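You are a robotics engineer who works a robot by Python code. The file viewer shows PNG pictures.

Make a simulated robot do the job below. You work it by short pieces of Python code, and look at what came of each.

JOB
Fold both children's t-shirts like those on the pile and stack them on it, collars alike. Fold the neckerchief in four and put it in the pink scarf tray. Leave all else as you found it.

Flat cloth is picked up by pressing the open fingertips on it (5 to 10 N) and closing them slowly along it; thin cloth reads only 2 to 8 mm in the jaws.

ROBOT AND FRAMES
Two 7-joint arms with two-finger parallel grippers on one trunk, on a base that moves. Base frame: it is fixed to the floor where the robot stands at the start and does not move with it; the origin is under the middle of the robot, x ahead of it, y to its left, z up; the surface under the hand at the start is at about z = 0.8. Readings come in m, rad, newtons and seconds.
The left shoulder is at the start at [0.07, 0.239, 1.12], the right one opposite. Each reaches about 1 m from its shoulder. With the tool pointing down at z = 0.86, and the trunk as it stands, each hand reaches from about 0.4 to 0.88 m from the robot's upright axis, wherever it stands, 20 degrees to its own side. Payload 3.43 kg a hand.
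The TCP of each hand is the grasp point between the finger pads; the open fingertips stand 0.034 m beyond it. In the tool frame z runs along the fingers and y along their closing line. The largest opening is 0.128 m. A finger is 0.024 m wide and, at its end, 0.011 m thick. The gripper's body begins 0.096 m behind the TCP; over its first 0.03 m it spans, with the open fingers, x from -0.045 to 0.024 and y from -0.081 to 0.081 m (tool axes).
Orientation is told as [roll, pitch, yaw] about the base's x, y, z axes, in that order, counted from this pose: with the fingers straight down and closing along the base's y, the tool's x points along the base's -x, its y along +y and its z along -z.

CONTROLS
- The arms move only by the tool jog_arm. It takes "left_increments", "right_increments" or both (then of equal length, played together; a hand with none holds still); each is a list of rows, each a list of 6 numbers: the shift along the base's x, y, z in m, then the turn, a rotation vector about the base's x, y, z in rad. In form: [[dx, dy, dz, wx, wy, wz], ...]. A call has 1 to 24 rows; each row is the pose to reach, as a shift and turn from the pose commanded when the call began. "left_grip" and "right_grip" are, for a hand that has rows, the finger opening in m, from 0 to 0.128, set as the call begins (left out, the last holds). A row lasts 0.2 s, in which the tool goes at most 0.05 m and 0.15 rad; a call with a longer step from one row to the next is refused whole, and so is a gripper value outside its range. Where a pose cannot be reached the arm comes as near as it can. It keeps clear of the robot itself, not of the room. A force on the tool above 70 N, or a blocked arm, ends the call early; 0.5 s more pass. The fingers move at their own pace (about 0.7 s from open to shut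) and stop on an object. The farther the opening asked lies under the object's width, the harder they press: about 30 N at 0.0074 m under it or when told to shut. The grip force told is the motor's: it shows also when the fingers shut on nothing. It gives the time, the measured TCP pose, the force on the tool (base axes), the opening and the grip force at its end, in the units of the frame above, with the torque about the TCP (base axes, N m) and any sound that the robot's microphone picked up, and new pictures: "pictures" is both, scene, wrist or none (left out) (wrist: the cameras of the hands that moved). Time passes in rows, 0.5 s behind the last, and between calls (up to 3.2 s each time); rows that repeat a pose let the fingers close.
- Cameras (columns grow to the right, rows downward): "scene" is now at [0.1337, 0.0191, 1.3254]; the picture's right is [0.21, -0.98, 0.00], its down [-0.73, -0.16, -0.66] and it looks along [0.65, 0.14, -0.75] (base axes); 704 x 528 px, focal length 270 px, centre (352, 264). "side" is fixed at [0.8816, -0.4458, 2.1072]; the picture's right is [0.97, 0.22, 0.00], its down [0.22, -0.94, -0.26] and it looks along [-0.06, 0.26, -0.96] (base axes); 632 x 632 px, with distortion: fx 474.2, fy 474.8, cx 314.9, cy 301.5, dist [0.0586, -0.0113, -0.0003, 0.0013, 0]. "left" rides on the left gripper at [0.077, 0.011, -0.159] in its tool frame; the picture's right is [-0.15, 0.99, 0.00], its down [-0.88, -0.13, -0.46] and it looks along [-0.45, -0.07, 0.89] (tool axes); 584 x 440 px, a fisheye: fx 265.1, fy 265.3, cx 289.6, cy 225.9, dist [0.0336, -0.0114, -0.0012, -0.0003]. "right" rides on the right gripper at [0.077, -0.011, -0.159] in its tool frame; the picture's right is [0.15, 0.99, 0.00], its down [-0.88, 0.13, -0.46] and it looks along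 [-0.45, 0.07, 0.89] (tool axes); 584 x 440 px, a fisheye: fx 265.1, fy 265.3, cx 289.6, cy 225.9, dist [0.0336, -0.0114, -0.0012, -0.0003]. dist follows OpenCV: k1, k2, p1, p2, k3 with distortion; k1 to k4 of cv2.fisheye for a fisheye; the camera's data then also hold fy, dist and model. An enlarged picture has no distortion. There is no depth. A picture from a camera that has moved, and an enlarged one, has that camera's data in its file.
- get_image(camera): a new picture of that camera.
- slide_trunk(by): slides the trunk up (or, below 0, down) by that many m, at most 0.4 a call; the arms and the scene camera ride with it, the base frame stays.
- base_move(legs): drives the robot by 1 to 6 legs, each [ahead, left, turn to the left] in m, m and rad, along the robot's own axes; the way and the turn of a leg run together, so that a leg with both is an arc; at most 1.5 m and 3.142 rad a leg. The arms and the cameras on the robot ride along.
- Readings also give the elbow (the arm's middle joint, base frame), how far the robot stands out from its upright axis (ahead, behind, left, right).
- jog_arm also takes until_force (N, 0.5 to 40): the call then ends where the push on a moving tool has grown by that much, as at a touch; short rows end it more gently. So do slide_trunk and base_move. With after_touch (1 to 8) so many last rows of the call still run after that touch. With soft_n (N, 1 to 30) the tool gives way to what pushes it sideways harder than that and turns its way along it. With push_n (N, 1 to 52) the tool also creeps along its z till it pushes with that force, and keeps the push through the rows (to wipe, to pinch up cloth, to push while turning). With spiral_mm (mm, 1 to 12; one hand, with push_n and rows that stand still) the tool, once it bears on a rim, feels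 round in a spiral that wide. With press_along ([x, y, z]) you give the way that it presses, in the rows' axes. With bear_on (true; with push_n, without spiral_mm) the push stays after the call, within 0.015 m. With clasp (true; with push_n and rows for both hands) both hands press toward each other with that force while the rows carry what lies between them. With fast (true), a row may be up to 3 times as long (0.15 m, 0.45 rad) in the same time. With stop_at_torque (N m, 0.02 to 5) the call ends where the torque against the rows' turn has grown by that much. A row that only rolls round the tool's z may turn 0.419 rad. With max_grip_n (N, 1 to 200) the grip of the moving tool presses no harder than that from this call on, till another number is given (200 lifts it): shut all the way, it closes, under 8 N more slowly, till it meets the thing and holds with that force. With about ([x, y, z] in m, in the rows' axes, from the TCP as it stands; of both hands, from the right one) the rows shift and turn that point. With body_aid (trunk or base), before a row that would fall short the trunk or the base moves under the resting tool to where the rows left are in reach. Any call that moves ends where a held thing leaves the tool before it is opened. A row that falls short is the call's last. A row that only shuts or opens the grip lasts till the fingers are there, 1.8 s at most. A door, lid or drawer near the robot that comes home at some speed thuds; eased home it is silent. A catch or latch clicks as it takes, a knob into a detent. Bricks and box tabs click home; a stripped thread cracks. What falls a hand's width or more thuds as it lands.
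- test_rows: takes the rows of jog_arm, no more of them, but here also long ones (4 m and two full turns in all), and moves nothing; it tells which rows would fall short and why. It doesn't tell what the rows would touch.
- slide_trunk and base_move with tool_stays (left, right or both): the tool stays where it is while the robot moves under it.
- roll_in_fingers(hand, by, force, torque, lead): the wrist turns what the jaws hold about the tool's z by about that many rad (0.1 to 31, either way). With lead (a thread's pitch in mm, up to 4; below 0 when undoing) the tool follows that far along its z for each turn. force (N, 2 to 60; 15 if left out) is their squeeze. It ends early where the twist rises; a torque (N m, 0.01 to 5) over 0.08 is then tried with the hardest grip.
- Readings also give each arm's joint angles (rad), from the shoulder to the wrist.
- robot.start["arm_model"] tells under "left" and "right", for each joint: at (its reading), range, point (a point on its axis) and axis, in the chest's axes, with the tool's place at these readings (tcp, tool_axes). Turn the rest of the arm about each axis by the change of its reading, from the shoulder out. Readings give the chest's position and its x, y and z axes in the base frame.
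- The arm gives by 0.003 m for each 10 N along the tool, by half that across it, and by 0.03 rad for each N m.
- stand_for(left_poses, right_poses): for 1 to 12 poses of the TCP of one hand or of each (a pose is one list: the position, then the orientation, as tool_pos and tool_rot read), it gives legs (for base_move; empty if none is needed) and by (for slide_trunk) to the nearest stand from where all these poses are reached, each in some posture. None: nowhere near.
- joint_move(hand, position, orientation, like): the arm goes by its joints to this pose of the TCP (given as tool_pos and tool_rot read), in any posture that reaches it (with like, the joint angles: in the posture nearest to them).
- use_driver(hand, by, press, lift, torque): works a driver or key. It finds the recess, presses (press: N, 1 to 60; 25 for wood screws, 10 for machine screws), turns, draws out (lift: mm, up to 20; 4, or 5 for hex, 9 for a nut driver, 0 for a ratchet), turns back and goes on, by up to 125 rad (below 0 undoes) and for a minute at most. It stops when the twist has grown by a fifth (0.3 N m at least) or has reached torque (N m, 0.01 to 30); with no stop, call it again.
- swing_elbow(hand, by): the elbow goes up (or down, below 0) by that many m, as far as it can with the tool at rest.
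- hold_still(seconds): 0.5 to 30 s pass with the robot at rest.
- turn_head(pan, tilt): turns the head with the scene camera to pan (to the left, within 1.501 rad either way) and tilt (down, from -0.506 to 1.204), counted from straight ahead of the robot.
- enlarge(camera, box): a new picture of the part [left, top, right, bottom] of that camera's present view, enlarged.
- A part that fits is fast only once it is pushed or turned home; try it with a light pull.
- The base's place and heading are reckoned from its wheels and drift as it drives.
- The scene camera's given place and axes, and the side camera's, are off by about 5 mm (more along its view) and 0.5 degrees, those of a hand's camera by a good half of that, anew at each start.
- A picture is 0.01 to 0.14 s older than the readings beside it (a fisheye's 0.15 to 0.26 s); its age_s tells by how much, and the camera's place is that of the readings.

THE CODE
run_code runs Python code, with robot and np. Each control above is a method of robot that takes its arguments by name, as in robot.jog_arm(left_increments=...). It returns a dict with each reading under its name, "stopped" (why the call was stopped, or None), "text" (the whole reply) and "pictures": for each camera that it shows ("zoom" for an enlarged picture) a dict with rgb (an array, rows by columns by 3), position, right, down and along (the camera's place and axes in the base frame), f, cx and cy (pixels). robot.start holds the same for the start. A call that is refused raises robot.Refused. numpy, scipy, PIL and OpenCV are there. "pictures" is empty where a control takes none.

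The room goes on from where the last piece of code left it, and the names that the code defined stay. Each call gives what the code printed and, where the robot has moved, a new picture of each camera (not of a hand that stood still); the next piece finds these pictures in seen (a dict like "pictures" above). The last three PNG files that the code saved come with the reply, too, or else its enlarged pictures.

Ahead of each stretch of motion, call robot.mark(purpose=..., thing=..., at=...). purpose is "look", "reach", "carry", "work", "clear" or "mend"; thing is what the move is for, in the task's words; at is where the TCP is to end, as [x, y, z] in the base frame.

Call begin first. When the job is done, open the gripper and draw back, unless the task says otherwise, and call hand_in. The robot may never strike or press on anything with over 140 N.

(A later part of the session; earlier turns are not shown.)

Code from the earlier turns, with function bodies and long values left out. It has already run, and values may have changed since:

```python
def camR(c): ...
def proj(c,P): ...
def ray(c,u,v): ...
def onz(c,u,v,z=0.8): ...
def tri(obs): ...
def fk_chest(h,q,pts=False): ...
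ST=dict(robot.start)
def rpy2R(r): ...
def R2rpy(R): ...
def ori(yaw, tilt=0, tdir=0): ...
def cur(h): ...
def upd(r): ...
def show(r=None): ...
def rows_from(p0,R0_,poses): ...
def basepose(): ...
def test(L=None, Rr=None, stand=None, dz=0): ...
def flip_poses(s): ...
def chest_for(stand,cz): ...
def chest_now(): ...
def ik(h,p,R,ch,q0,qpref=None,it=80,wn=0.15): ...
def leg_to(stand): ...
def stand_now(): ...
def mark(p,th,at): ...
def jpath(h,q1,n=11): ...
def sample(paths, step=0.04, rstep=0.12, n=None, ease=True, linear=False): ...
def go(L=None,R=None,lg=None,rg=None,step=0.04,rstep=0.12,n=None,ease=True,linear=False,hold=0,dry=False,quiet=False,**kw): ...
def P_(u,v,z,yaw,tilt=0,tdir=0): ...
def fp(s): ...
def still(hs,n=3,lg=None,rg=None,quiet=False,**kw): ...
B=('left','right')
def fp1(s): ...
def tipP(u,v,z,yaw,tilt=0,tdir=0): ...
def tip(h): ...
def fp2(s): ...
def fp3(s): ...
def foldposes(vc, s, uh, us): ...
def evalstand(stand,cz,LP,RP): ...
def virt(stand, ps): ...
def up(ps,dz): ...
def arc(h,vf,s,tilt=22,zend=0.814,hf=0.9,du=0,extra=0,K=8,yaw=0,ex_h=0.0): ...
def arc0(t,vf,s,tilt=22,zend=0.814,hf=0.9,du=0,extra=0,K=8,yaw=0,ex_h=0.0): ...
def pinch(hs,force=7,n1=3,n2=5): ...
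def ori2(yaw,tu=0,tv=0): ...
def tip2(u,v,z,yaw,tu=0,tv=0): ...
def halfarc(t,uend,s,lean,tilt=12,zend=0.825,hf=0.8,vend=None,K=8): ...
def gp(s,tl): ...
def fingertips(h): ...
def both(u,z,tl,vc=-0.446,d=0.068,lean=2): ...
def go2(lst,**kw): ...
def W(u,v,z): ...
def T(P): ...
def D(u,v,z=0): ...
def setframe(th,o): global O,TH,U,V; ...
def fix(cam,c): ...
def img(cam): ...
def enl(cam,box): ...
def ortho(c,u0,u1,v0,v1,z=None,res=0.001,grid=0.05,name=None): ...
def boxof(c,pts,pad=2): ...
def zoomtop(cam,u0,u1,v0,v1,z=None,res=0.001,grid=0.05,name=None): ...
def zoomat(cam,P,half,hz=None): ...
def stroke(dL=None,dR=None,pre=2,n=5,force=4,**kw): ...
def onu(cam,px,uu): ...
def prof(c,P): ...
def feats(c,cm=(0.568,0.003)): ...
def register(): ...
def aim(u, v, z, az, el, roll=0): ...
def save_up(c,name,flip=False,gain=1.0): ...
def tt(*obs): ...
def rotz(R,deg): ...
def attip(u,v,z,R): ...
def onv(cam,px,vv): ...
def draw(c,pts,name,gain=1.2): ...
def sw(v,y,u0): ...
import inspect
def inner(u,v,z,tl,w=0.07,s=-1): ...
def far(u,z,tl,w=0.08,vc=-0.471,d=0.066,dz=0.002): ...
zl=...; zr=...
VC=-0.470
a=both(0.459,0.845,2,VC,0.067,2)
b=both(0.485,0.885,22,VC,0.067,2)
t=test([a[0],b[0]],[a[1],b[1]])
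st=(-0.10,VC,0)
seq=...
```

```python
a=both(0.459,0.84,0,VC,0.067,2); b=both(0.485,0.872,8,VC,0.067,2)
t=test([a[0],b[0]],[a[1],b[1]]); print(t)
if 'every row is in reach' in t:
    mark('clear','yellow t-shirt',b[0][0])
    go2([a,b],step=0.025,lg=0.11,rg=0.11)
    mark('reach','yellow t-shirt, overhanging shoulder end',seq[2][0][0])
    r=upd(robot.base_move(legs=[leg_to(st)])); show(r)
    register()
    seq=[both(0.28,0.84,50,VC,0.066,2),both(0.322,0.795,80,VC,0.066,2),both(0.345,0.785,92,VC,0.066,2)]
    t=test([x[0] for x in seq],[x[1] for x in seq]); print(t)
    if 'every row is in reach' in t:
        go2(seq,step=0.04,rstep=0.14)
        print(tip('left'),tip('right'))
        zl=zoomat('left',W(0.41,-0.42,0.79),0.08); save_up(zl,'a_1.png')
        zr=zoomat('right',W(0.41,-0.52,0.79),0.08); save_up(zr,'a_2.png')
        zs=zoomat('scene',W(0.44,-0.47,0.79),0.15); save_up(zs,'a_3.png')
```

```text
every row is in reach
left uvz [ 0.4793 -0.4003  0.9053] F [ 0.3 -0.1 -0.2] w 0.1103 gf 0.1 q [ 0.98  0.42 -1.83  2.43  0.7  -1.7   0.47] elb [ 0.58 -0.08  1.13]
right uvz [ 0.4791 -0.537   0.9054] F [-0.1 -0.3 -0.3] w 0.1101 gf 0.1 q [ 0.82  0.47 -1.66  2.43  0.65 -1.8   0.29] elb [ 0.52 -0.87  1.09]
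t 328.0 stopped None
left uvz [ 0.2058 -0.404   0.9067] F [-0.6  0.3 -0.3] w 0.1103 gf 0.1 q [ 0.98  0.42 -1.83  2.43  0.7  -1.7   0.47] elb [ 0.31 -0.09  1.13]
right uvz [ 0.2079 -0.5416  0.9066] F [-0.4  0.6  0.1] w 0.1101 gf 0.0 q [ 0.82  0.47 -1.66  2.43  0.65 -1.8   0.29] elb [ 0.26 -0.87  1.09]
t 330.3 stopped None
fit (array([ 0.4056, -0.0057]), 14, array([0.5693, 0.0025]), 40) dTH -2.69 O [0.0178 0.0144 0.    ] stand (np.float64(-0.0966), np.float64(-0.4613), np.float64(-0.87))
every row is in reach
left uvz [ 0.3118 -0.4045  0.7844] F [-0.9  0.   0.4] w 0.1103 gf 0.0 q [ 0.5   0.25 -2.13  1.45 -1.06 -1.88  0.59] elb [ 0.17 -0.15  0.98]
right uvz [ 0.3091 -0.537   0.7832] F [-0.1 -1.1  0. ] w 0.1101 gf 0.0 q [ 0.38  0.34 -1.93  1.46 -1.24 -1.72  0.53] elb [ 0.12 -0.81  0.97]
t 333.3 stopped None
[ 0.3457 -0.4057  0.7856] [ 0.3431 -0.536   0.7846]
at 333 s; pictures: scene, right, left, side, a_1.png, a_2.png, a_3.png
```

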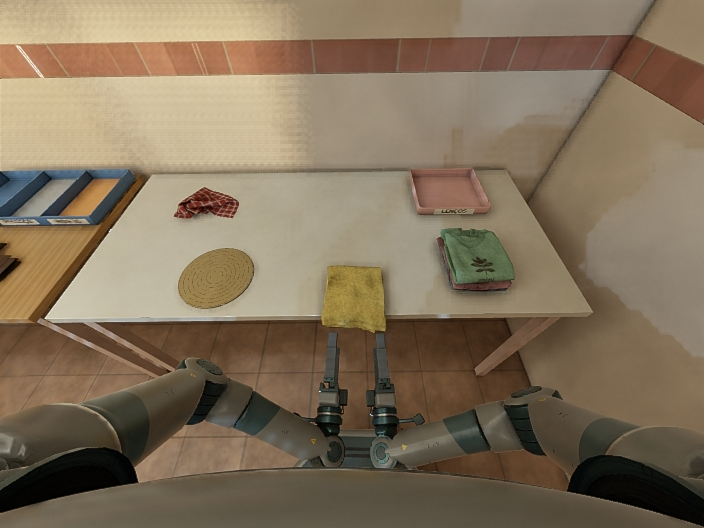

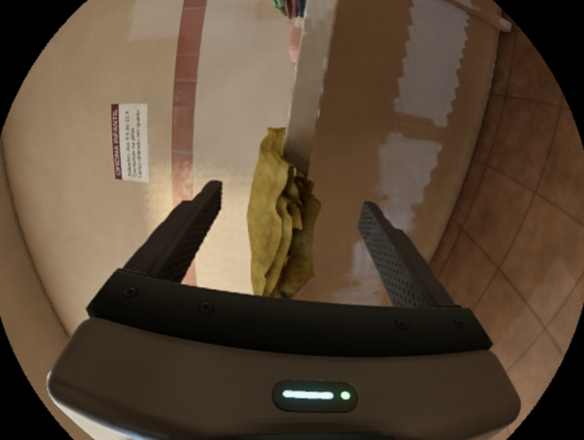

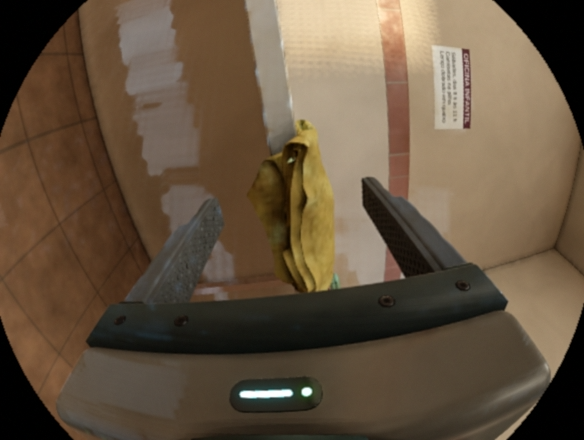

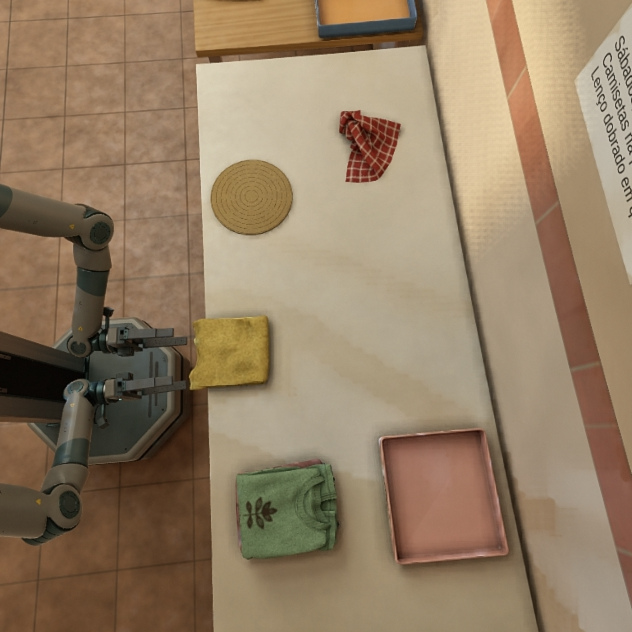

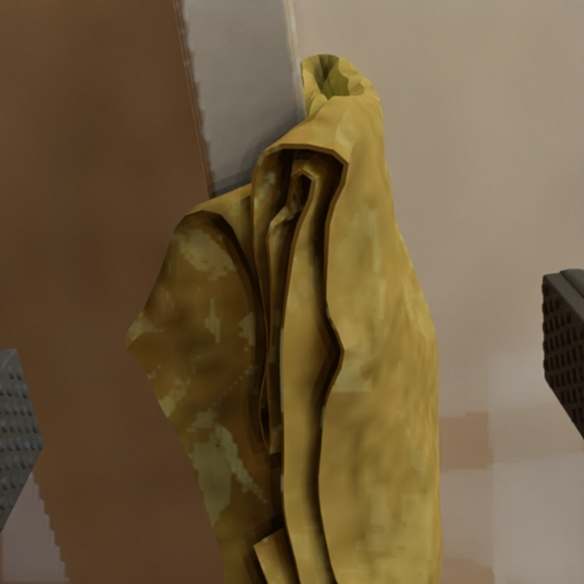

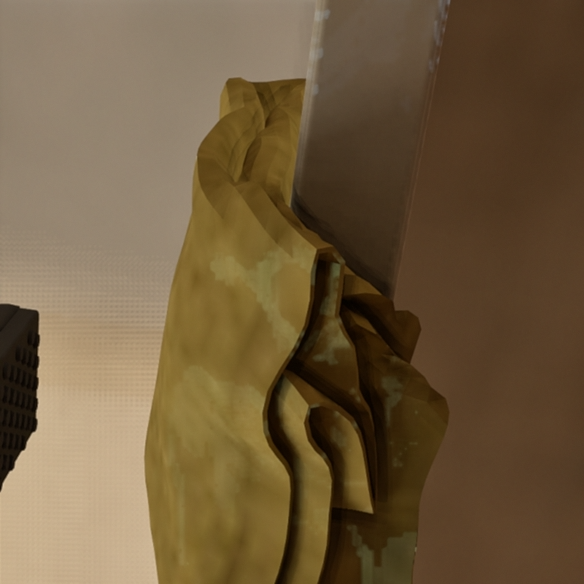

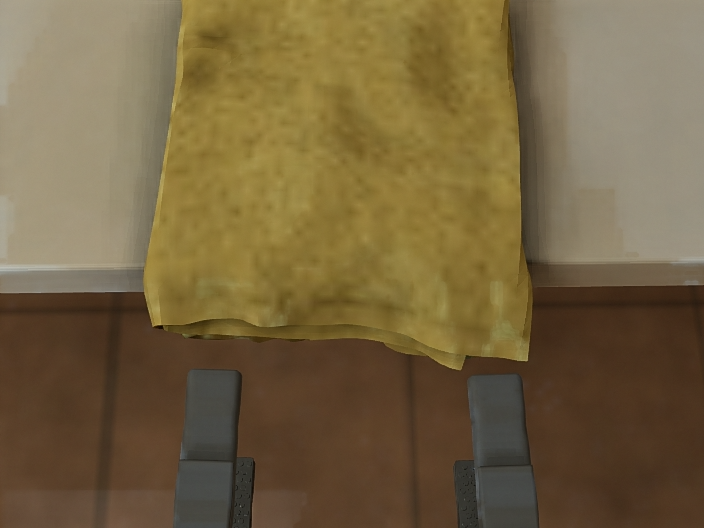

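```python
print(onz(zs,60,268,0.80),onz(zs,640,263,0.80),onz(zs,60,292,0.77),onz(zs,640,286,0.77))
print('hemL',tt((zl,265,152),(zs,152,326)))
print('hemR',tt((zr,318,252),(zs,528,360)))
print('flapR',tt((zr,373,512),(zs,461,369)))
for c,pts in((zl,[(127,348),(195,210),(437,350)]),(zr,[(447,400),(420,315),(146,460)])):
    for p in pts: print(p,onu(c,*p,0.40))
print(onu(zl,292,20,0.414),onu(zl,185,20,0.414),onu(zr,315,30,0.414),onu(zr,443,30,0.414))
```

```text
[ 0.5079 -0.184   0.8   ] [ 0.5866 -0.4724  0.8   ] [ 0.5078 -0.1798  0.77  ] [ 0.5893 -0.4766  0.77  ]
hemL (array([ 0.3925, -0.3695,  0.7892]), array([0.0009, 0.0009]))
hemR (array([ 0.3718, -0.5565,  0.7886]), array([0.0026, 0.0026]))
flapR (array([ 0.3667, -0.5141,  0.7715]), array([0.0146, 0.0146]))
Traceback (most recent call last):
  File "code128", line 6, in <module>
    for p in pts: print(p,onu(c,*p,0.40))
                          ~~~^^^^^^^^^^^
TypeError: onu() takes 3 positional arguments but 4 were given
at 333 s; pictures: none, as the robot has not moved
```

```python
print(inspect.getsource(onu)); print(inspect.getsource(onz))
print(onz(zs,(60,268),0.80),onz(zs,(640,263),0.80),onz(zs,(60,292),0.77),onz(zs,(640,286),0.77))
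for c,pts in((zl,[(127,348),(195,210),(437,350)]),(zr,[(447,400),(420,315),(146,460)])):
    for p in pts: print(p,onu(c,p,0.40))
print(onu(zl,(292,20),0.414),onu(zl,(185,20),0.414),onu(zr,(315,30),0.414),onu(zr,(443,30),0.414))
```

```text
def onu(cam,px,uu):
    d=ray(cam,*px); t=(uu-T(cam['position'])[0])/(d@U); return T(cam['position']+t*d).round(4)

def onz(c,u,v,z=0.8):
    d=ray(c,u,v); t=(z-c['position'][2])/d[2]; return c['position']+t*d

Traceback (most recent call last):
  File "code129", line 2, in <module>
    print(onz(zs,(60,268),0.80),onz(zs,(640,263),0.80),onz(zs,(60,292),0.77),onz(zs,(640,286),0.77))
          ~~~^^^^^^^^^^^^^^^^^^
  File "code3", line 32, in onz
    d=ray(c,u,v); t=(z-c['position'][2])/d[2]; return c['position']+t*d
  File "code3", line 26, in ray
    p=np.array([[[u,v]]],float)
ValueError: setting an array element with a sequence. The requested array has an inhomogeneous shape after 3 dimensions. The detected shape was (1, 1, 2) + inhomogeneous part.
at 333 s; pictures: none, as the robot has not moved
```

```python
print([T(onz(zs,*p)).round(4) for p in[(60,268,0.80),(640,263,0.80),(60,292,0.77),(640,286,0.77)]])
for c,pts in((zl,[(127,348),(195,210),(437,350)]),(zr,[(447,400),(420,315),(146,460)])):
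    for p in pts: print(p,onu(c,p,0.40))
print(onu(zl,(292,20),0.414),onu(zl,(185,20),0.414),onu(zr,(315,30),0.414),onu(zr,(443,30),0.414))
```

```text
[array([ 0.4203, -0.3207,  0.8   ]), array([ 0.4201, -0.6197,  0.8   ]), array([ 0.4213, -0.3167,  0.77  ]), array([ 0.4216, -0.6245,  0.77  ])]
(127, 348) [ 0.4    -0.4185  0.7432]
(195, 210) [ 0.4    -0.3837  0.7689]
(437, 350) [ 0.4    -0.4328  0.8287]
(447, 400) [ 0.4    -0.5141  0.7509]
(420, 315) [ 0.4    -0.5346  0.7617]
(146, 460) [ 0.4    -0.4846  0.8238]
[ 0.414  -0.344   0.8004] [ 0.414  -0.3401  0.7739] [ 0.414  -0.5913  0.7961] [ 0.414  -0.5957  0.7679]
at 333 s; pictures: none, as the robot has not moved
```

```python
VC=-0.464
s1=[both(0.40,0.783,92,VC,0.066,2),both(0.443,0.783,92,VC,0.066,2)]
s2=[both(0.432,0.795,92,VC,0.066,2),both(0.411,0.803,92,VC,0.066,2)]
t=test([x[0] for x in s1+s2],[x[1] for x in s1+s2]); print(t)
if 'every row is in reach' in t:
    mark('reach','yellow t-shirt, overhanging shoulder end',s2[-1][0][0])
    r=go2(s1,step=0.025)
    if not r['stopped']:
        go2(s2,lg=0.084,rg=0.084,n=4)
        print(tip('left'),tip('right'))
        zl=zoomat('left',W(0.41,-0.42,0.79),0.08); save_up(zl,'a_1.png')
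        zr=zoomat('right',W(0.41,-0.52,0.79),0.08); save_up(zr,'a_2.png')
        zs=zoomat('scene',W(0.44,-0.47,0.79),0.15); save_up(zs,'a_3.png')
```

```text
every row is in reach
left uvz [ 0.407  -0.3956  0.7793] F [ 0.4 -0.1  0.5] w 0.1103 gf 0.1 q [ 0.52  0.29 -1.94  1.35 -1.08 -1.64  0.62] elb [ 0.18 -0.13  0.99]
right uvz [ 0.4104 -0.5332  0.7793] F [ 0.5 -0.7  1.2] w 0.1101 gf 0.0 q [ 0.48  0.31 -1.85  1.35 -1.15 -1.55  0.6 ] elb [ 0.16 -0.81  0.99]
t 335.0 stopped None
left uvz [ 0.3784 -0.3963  0.8022] F [-0.3 -0.1 -0.2] w 0.0842 gf 0.0 q [ 0.52  0.32 -1.96  1.48 -1.09 -1.71  0.54] elb [ 0.18 -0.12  1.  ]
right uvz [ 0.3785 -0.5296  0.8038] F [-0.1  0.2 -0.9] w 0.0845 gf 0.1 q [ 0.47  0.34 -1.87  1.48 -1.17 -1.63  0.51] elb [ 0.15 -0.82  0.99]
t 336.6 stopped None
[ 0.4124 -0.3974  0.8033] [ 0.4125 -0.5285  0.8051]
at 337 s; pictures: scene, right, left, side, a_1.png, a_2.png, a_3.png
```

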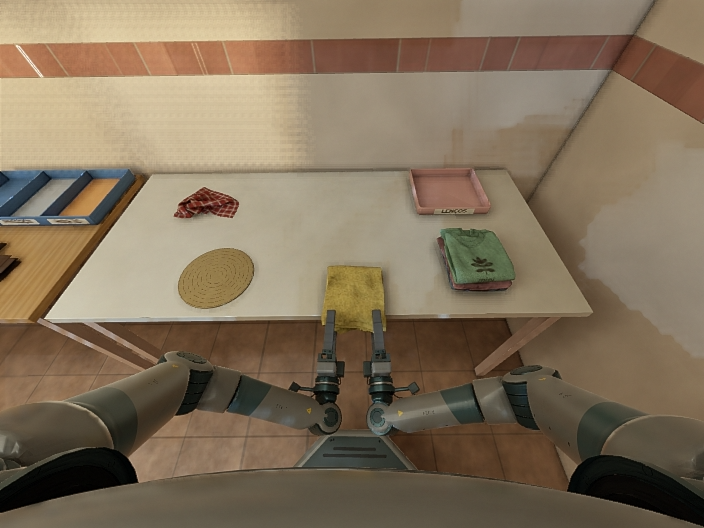

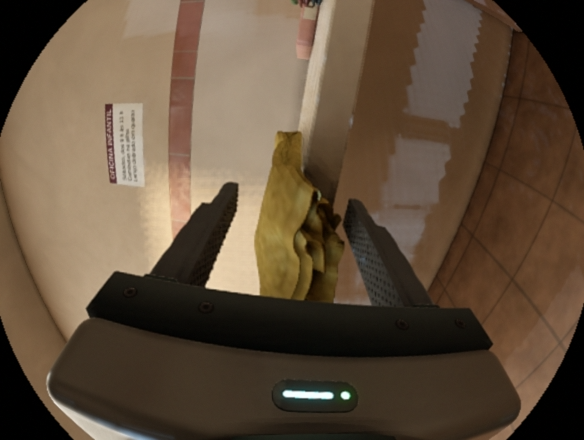

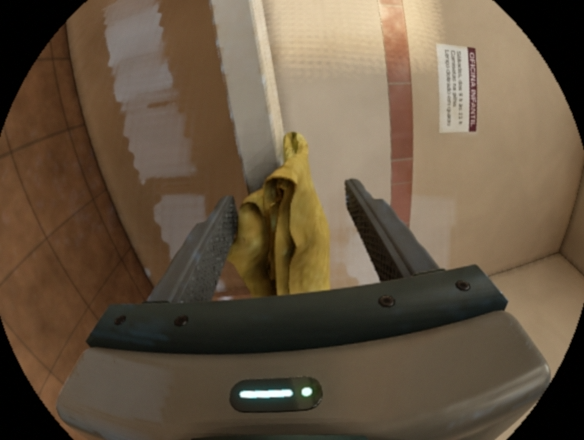

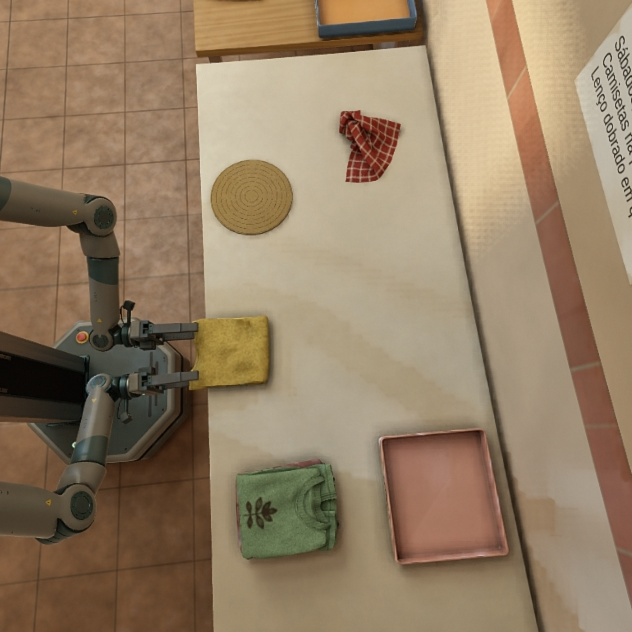

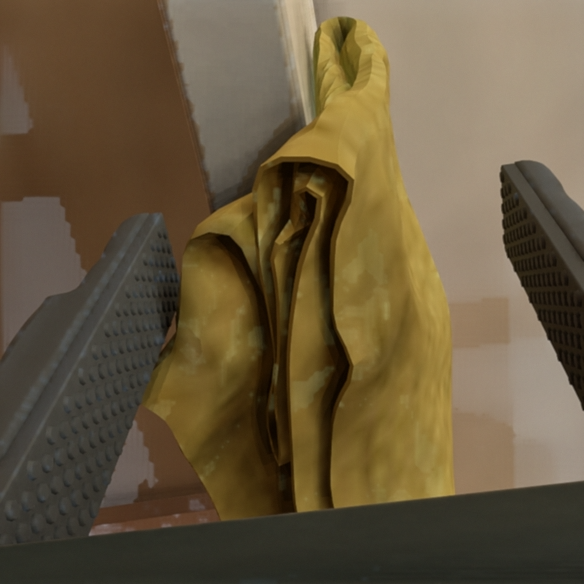

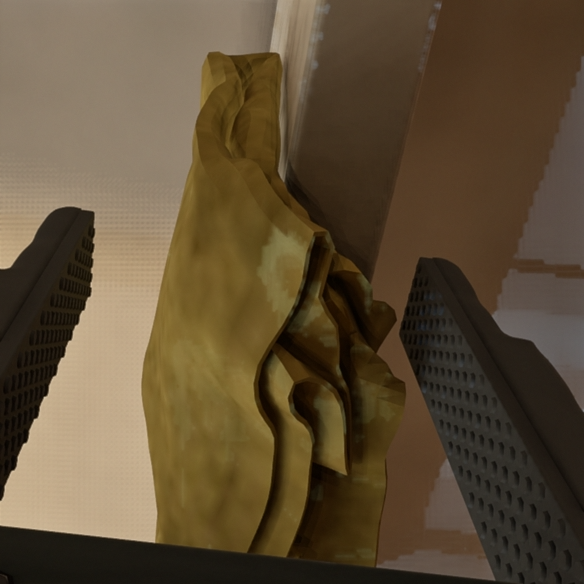

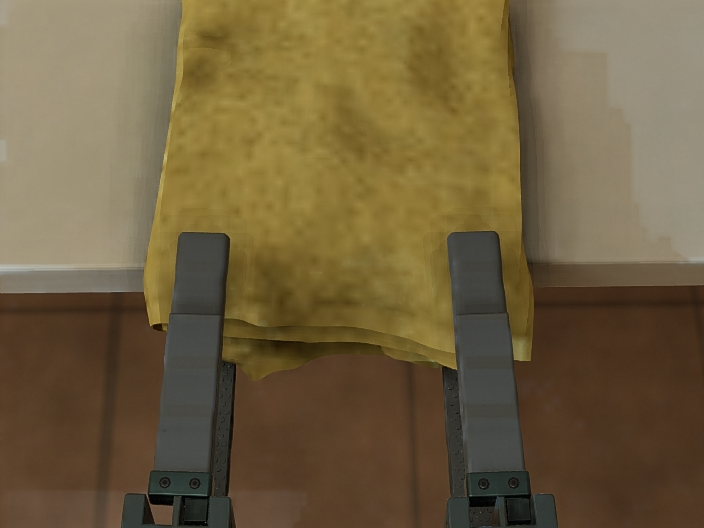

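```python
mark('work','yellow t-shirt, grip the shoulder end',cur('left')[0])
still(B,1,lg=0.0,rg=0.0,max_grip_n=30)
if min(ST['left_finger_force'],ST['right_finger_force'])<15: still(B,2)
zl=zoomat('left',W(0.41,-0.42,0.80),0.07); save_up(zl,'a_1.png')
zr=zoomat('right',W(0.41,-0.52,0.80),0.07); save_up(zr,'a_2.png')
zs=zoomat('scene',W(0.44,-0.47,0.79),0.15); save_up(zs,'a_3.png')
```

```text
left uvz [ 0.3788 -0.3965  0.8019] F [0.1 0.8 1.8] w 0.0081 gf 25.4 q [ 0.52  0.32 -1.96  1.47 -1.1  -1.71  0.55] elb [ 0.18 -0.12  1.  ]
right uvz [ 0.3784 -0.5296  0.8035] F [0.9 0.8 0.9] w 0.0083 gf 26.7 q [ 0.47  0.34 -1.87  1.48 -1.17 -1.63  0.52] elb [ 0.15 -0.82  0.99]
t 338.9 stopped None
at 339 s; pictures: scene, right, left, side, a_1.png, a_2.png, a_3.png
```

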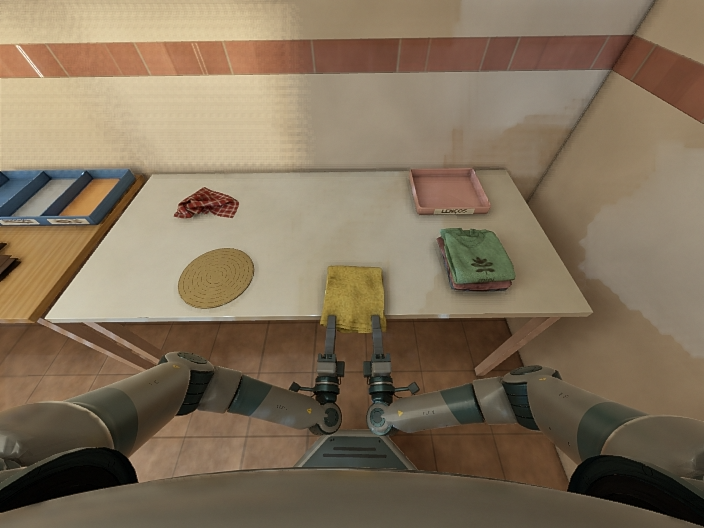

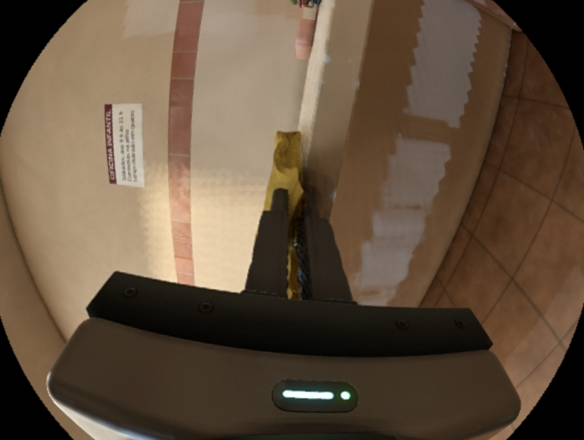

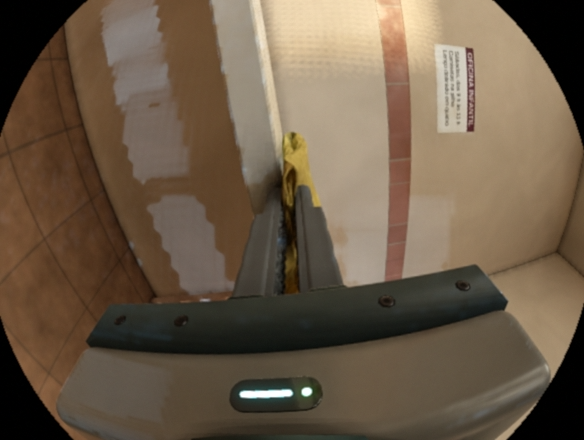

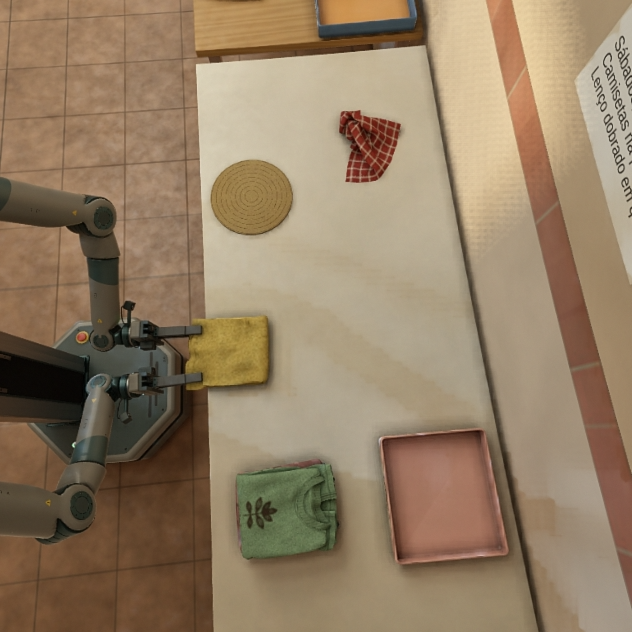

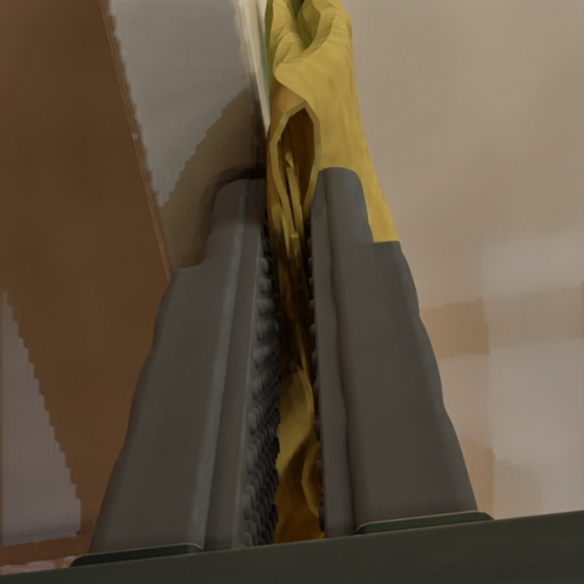

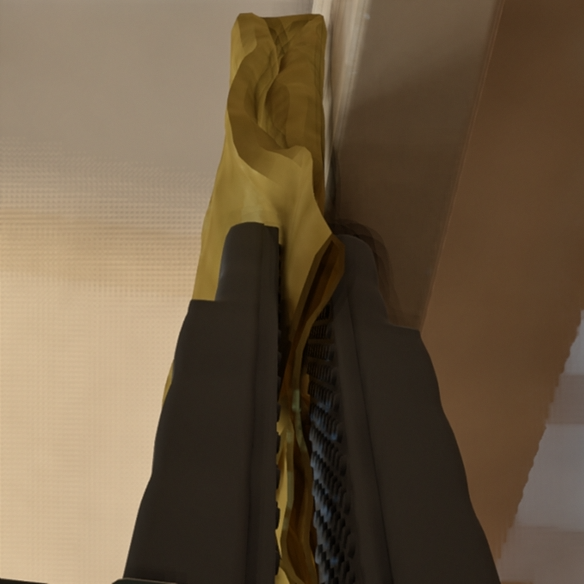

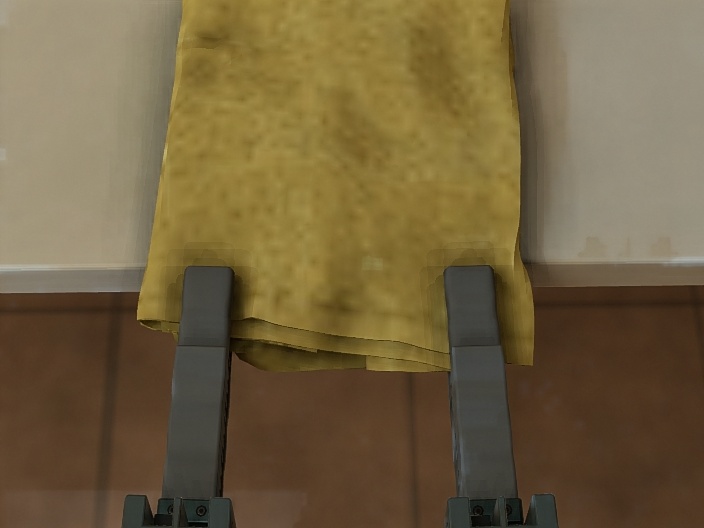

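```python
zp=zoomtop('scene',0.42,0.80,-1.02,-0.70,0.86,0.0006,name='a_1.png')
zq=zoomtop('side',0.42,0.80,-1.02,-0.70,0.86,0.0006,name='a_2.png')
zr=zoomat('right',W(0.6,-0.85,0.84),0.14,0.06); save_up(zr,'a_3.png')
```

```text
at 339 s; pictures: a_1.png, a_2.png, a_3.png
```

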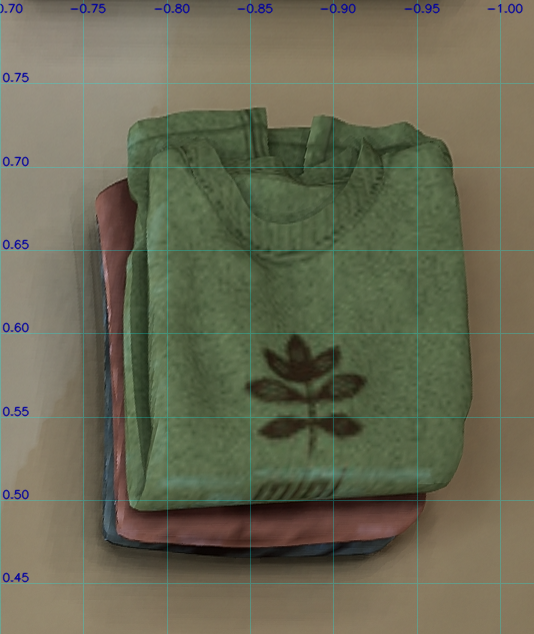

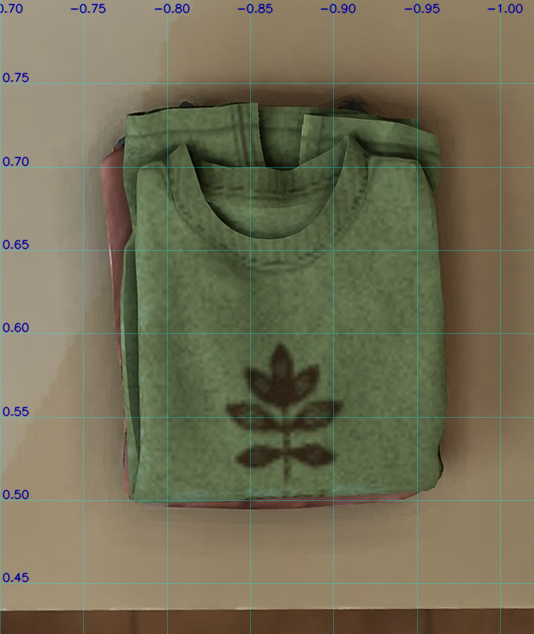

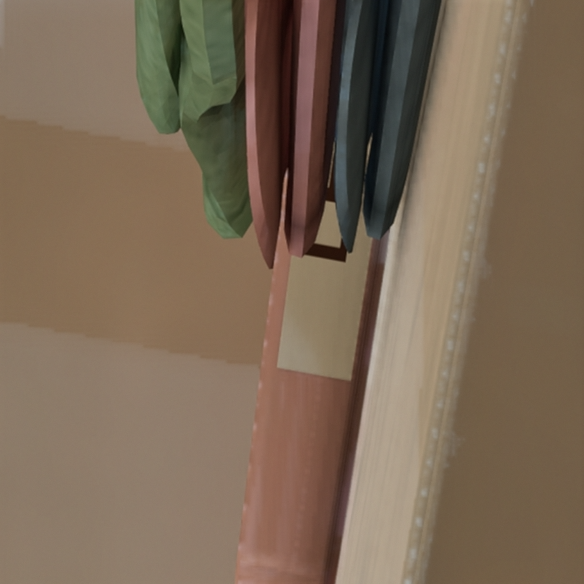

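```python
lift=[both(0.412,0.83,88,VC,0.066,2),both(0.41,0.885,72,VC,0.066,2),both(0.40,0.985,44,VC,0.066,2),both(0.35,1.10,22,VC,0.066,2)]
t=test([x[0] for x in lift],[x[1] for x in lift]); print(t)
st=(0.065,-0.80,0)
PV=-0.868
lay=[both(0.512,1.10,22,-0.803,0.066,2),both(0.513,1.085,11,PV,0.066,2),both(0.507,1.066,4,PV,0.066,2),both(0.507,1.045,1,PV,0.066,2),both(0.572,1.003,-7,PV,0.066,2),both(0.642,0.933,-18,PV,0.066,2),both(0.674,0.885,-28,PV,0.066,2)]
t2=test([x[0] for x in lay],[x[1] for x in lay],stand=st); print(t2)
if 'every row is in reach' in t:
    mark('carry','yellow t-shirt, to the pile',lay[-1][0][0])
    go2(lift,step=0.035,rstep=0.12)
    print(tip('left'),tip('right'))
    zs=zoomat('scene',W(0.36,-0.465,1.0),0.14,0.13); save_up(zs,'a_3.png')
```

```text
every row is in reach
left hand would fall short: row 1, 2, 3, 4, 5, 6, 7 (row 1: joint 4, 6 at its end (1 is at the shoulder); short by 0.095 m and 0.349 rad; another posture of the arm reaches the last pose; with body_aid the robot looks for a place from which the rows are in reach)
right hand would fall short: row 1, 2, 3, 4, 5, 6, 7 (row 1: joint 4, 6 at its end (1 is at the shoulder); short by 0.108 m and 0.401 rad; another posture of the arm reaches the last pose; with body_aid the robot looks for a place from which the rows are in reach)
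left uvz [ 0.3384 -0.3977  1.1328] F [-0.4  0.  -0.6] w 0.0079 gf 25.3 q [ 1.34  0.4  -1.36  2.5   1.15 -1.94  0.38] elb [ 0.38 -0.09  1.27]
right uvz [ 0.3377 -0.5318  1.1299] F [-0.3  0.3 -0.5] w 0.0079 gf 26.9 q [ 1.33  0.4  -1.36  2.5   1.14 -1.95  0.35] elb [ 0.37 -0.84  1.27]
t 342.1 stopped None
[ 0.3511 -0.3991  1.1013] [ 0.3505 -0.5307  1.0984]
at 342 s; pictures: scene, right, left, side, a_3.png
```

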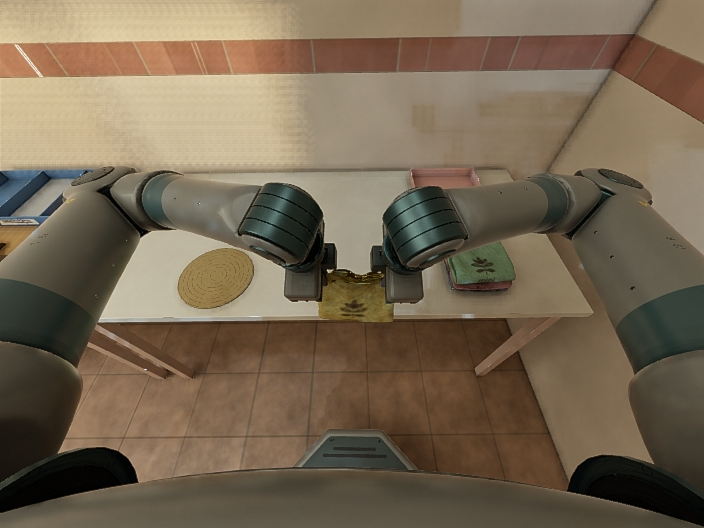

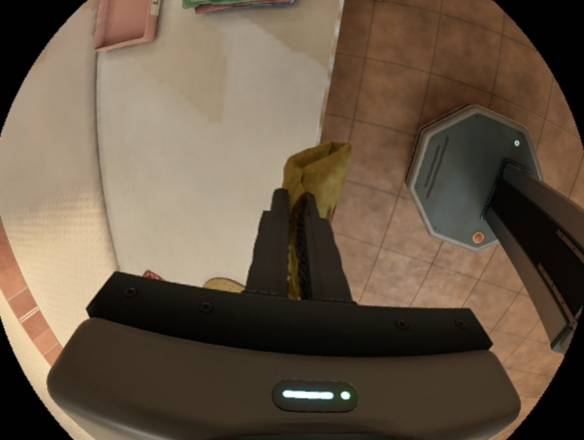

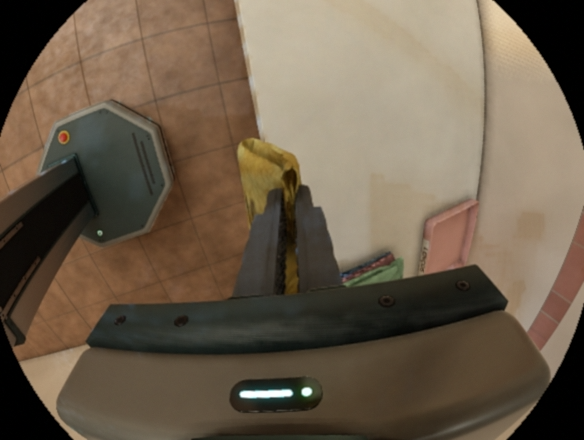

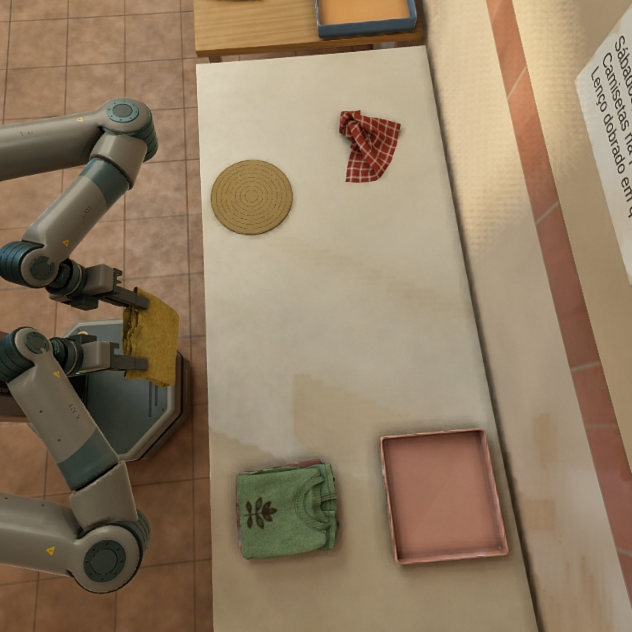

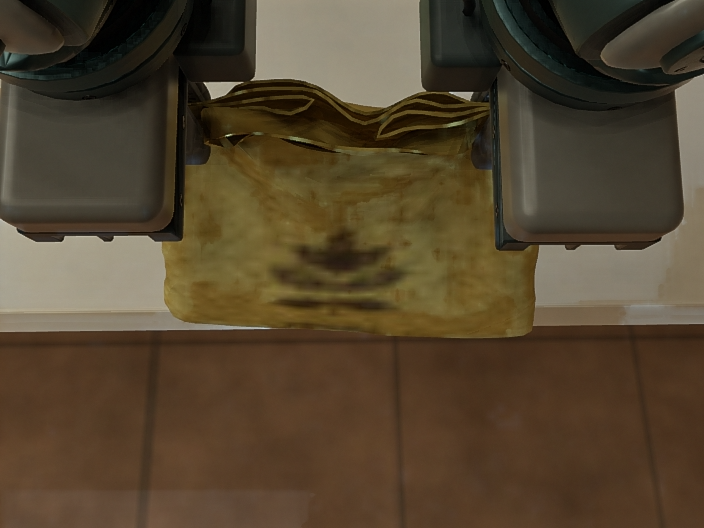

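```python
t2=test([x[0] for x in lay[1:]],[x[1] for x in lay[1:]],stand=st); print(t2)
if 'every row is in reach' in t2:
    mark('carry','yellow t-shirt, to the pile',lay[-1][0][0])
    r=upd(robot.base_move(legs=[leg_to(st)])); show(r)
    register()
    print(tip('left'),tip('right'))
    zp=zoomtop('scene',0.42,0.80,-1.02,-0.70,0.875,0.0006,name='a_1.png')
    cl=img('left'); cr=img('right')
    ortho(cr,0.40,0.80,-1.05,-0.70,0.87,0.0006,0.05,'a_2.png')
    ortho(cl,0.40,0.80,-1.05,-0.70,0.87,0.0006,0.05,'a_3.png')
```

```text
every row is in reach
left uvz [ 0.499  -0.7286  1.1339] F [ 0.4 -0.9 -0.9] w 0.0079 gf 25.3 q [ 1.34  0.4  -1.36  2.5   1.15 -1.94  0.38] elb [ 0.53 -0.42  1.27]
right uvz [ 0.4992 -0.8624  1.1301] F [ 0.4  0.7 -0.4] w 0.0079 gf 26.2 q [ 1.33  0.41 -1.36  2.5   1.14 -1.94  0.35] elb [ 0.54 -1.18  1.27]
t 345.9 stopped None
fit (array([ 0.4121, -0.005 ]), 51, array([0.569 , 0.0027]), 31) dTH -3.1 O [0.0223 0.0186 0.    ] stand (np.float64(0.0704), np.float64(-0.8012), np.float64(0.92))
[ 0.5114 -0.7289  1.1024] [ 0.5125 -0.8601  1.0986]
at 347 s; pictures: scene, right, left, side, a_1.png, a_2.png, a_3.png
```

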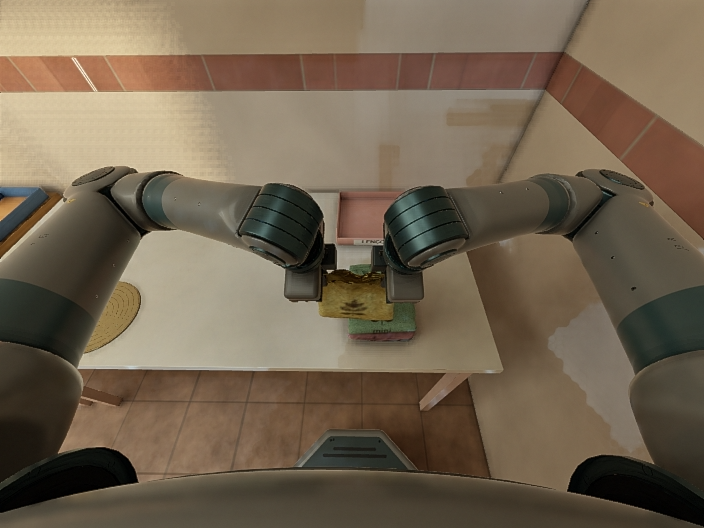

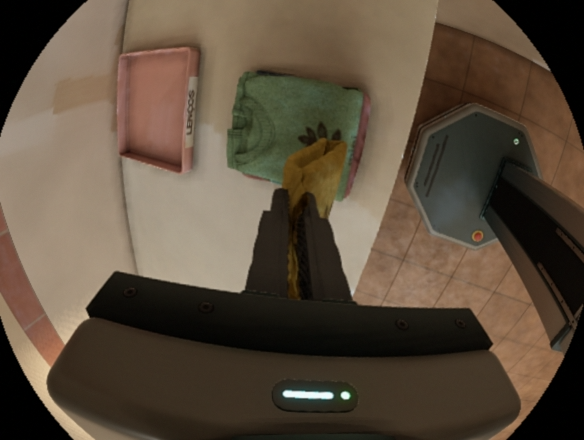

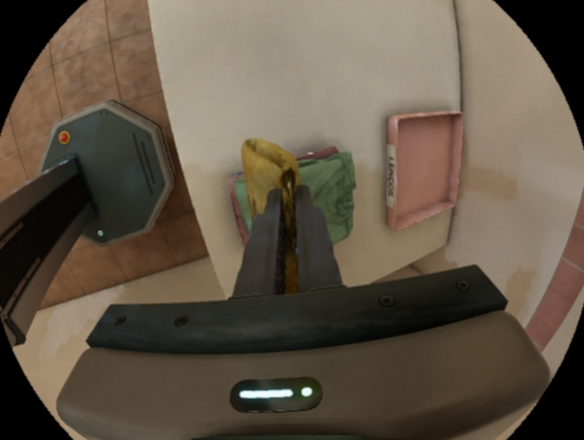

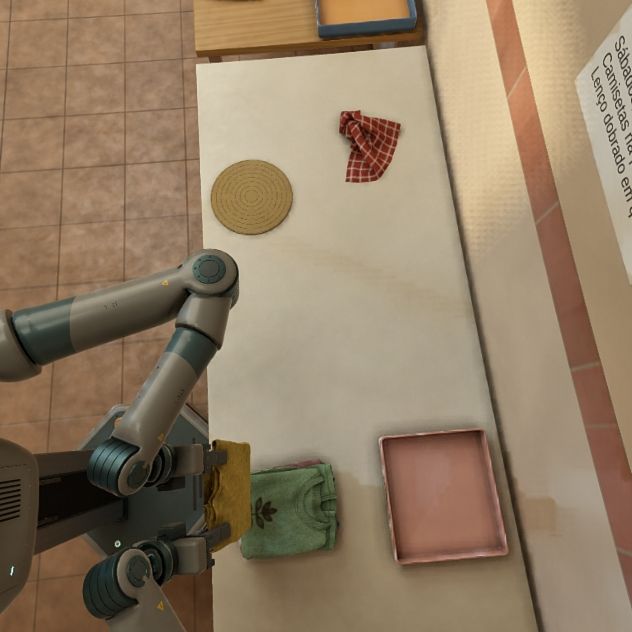

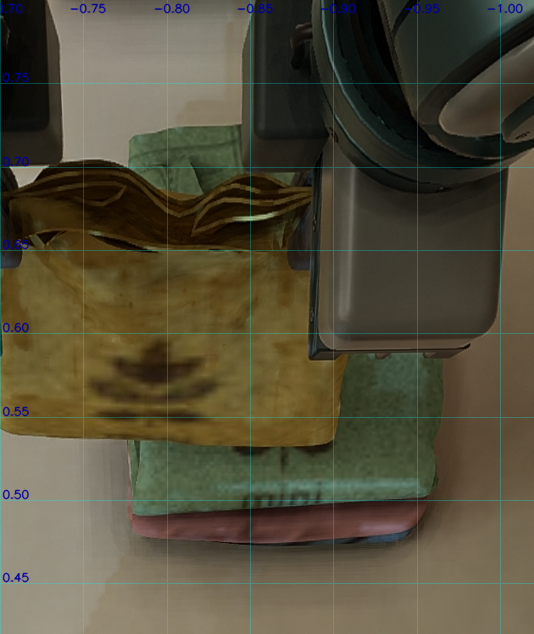

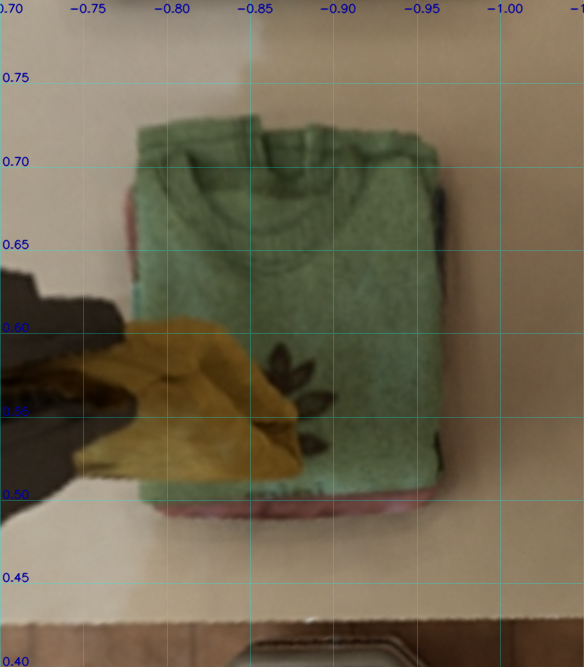

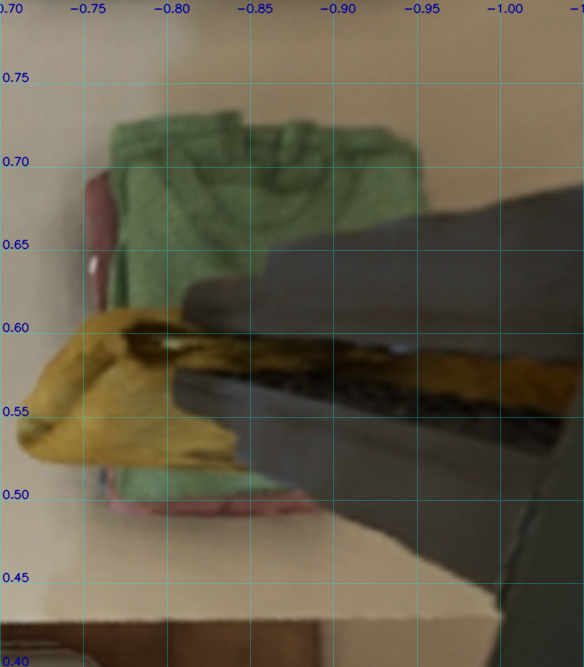

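```python
PV=-0.866
lay1=[both(0.508,1.092,12,-0.85,0.066,2),both(0.501,1.066,4,PV,0.066,2)]
t=test([x[0] for x in lay1],[x[1] for x in lay1]); print(t)
if 'every row is in reach' in t:
    go2(lay1,step=0.022,rstep=0.08)
    print(tip('left'),tip('right'))
    zl=zoomat('left',W(0.52,-0.80,0.88),0.09); save_up(zl,'a_1.png')
    zr=zoomat('right',W(0.52,-0.93,0.88),0.09); save_up(zr,'a_2.png')
    zs=zoomat('scene',W(0.50,-0.866,0.89),0.13); save_up(zs,'a_3.png')
```

```text
every row is in reach
left uvz [ 0.4982 -0.8008  1.0995] F [0.  0.2 0. ] w 0.0078 gf 24.5 q [ 1.43  0.29 -1.5   2.2   1.4  -1.67  0.3 ] elb [ 0.55 -0.46  1.3 ]
right uvz [ 0.4991 -0.935   1.1   ] F [ 0.4 -0.3  0.4] w 0.0078 gf 26.9 q [ 1.37  0.67 -1.42  2.39  1.4  -1.68  0.13] elb [ 0.49 -1.28  1.29]
t 349.5 stopped None
[ 0.5005 -0.8019  1.0656] [ 0.5015 -0.9338  1.0661]
at 351 s; pictures: scene, right, left, side, a_1.png, a_2.png, a_3.png
```

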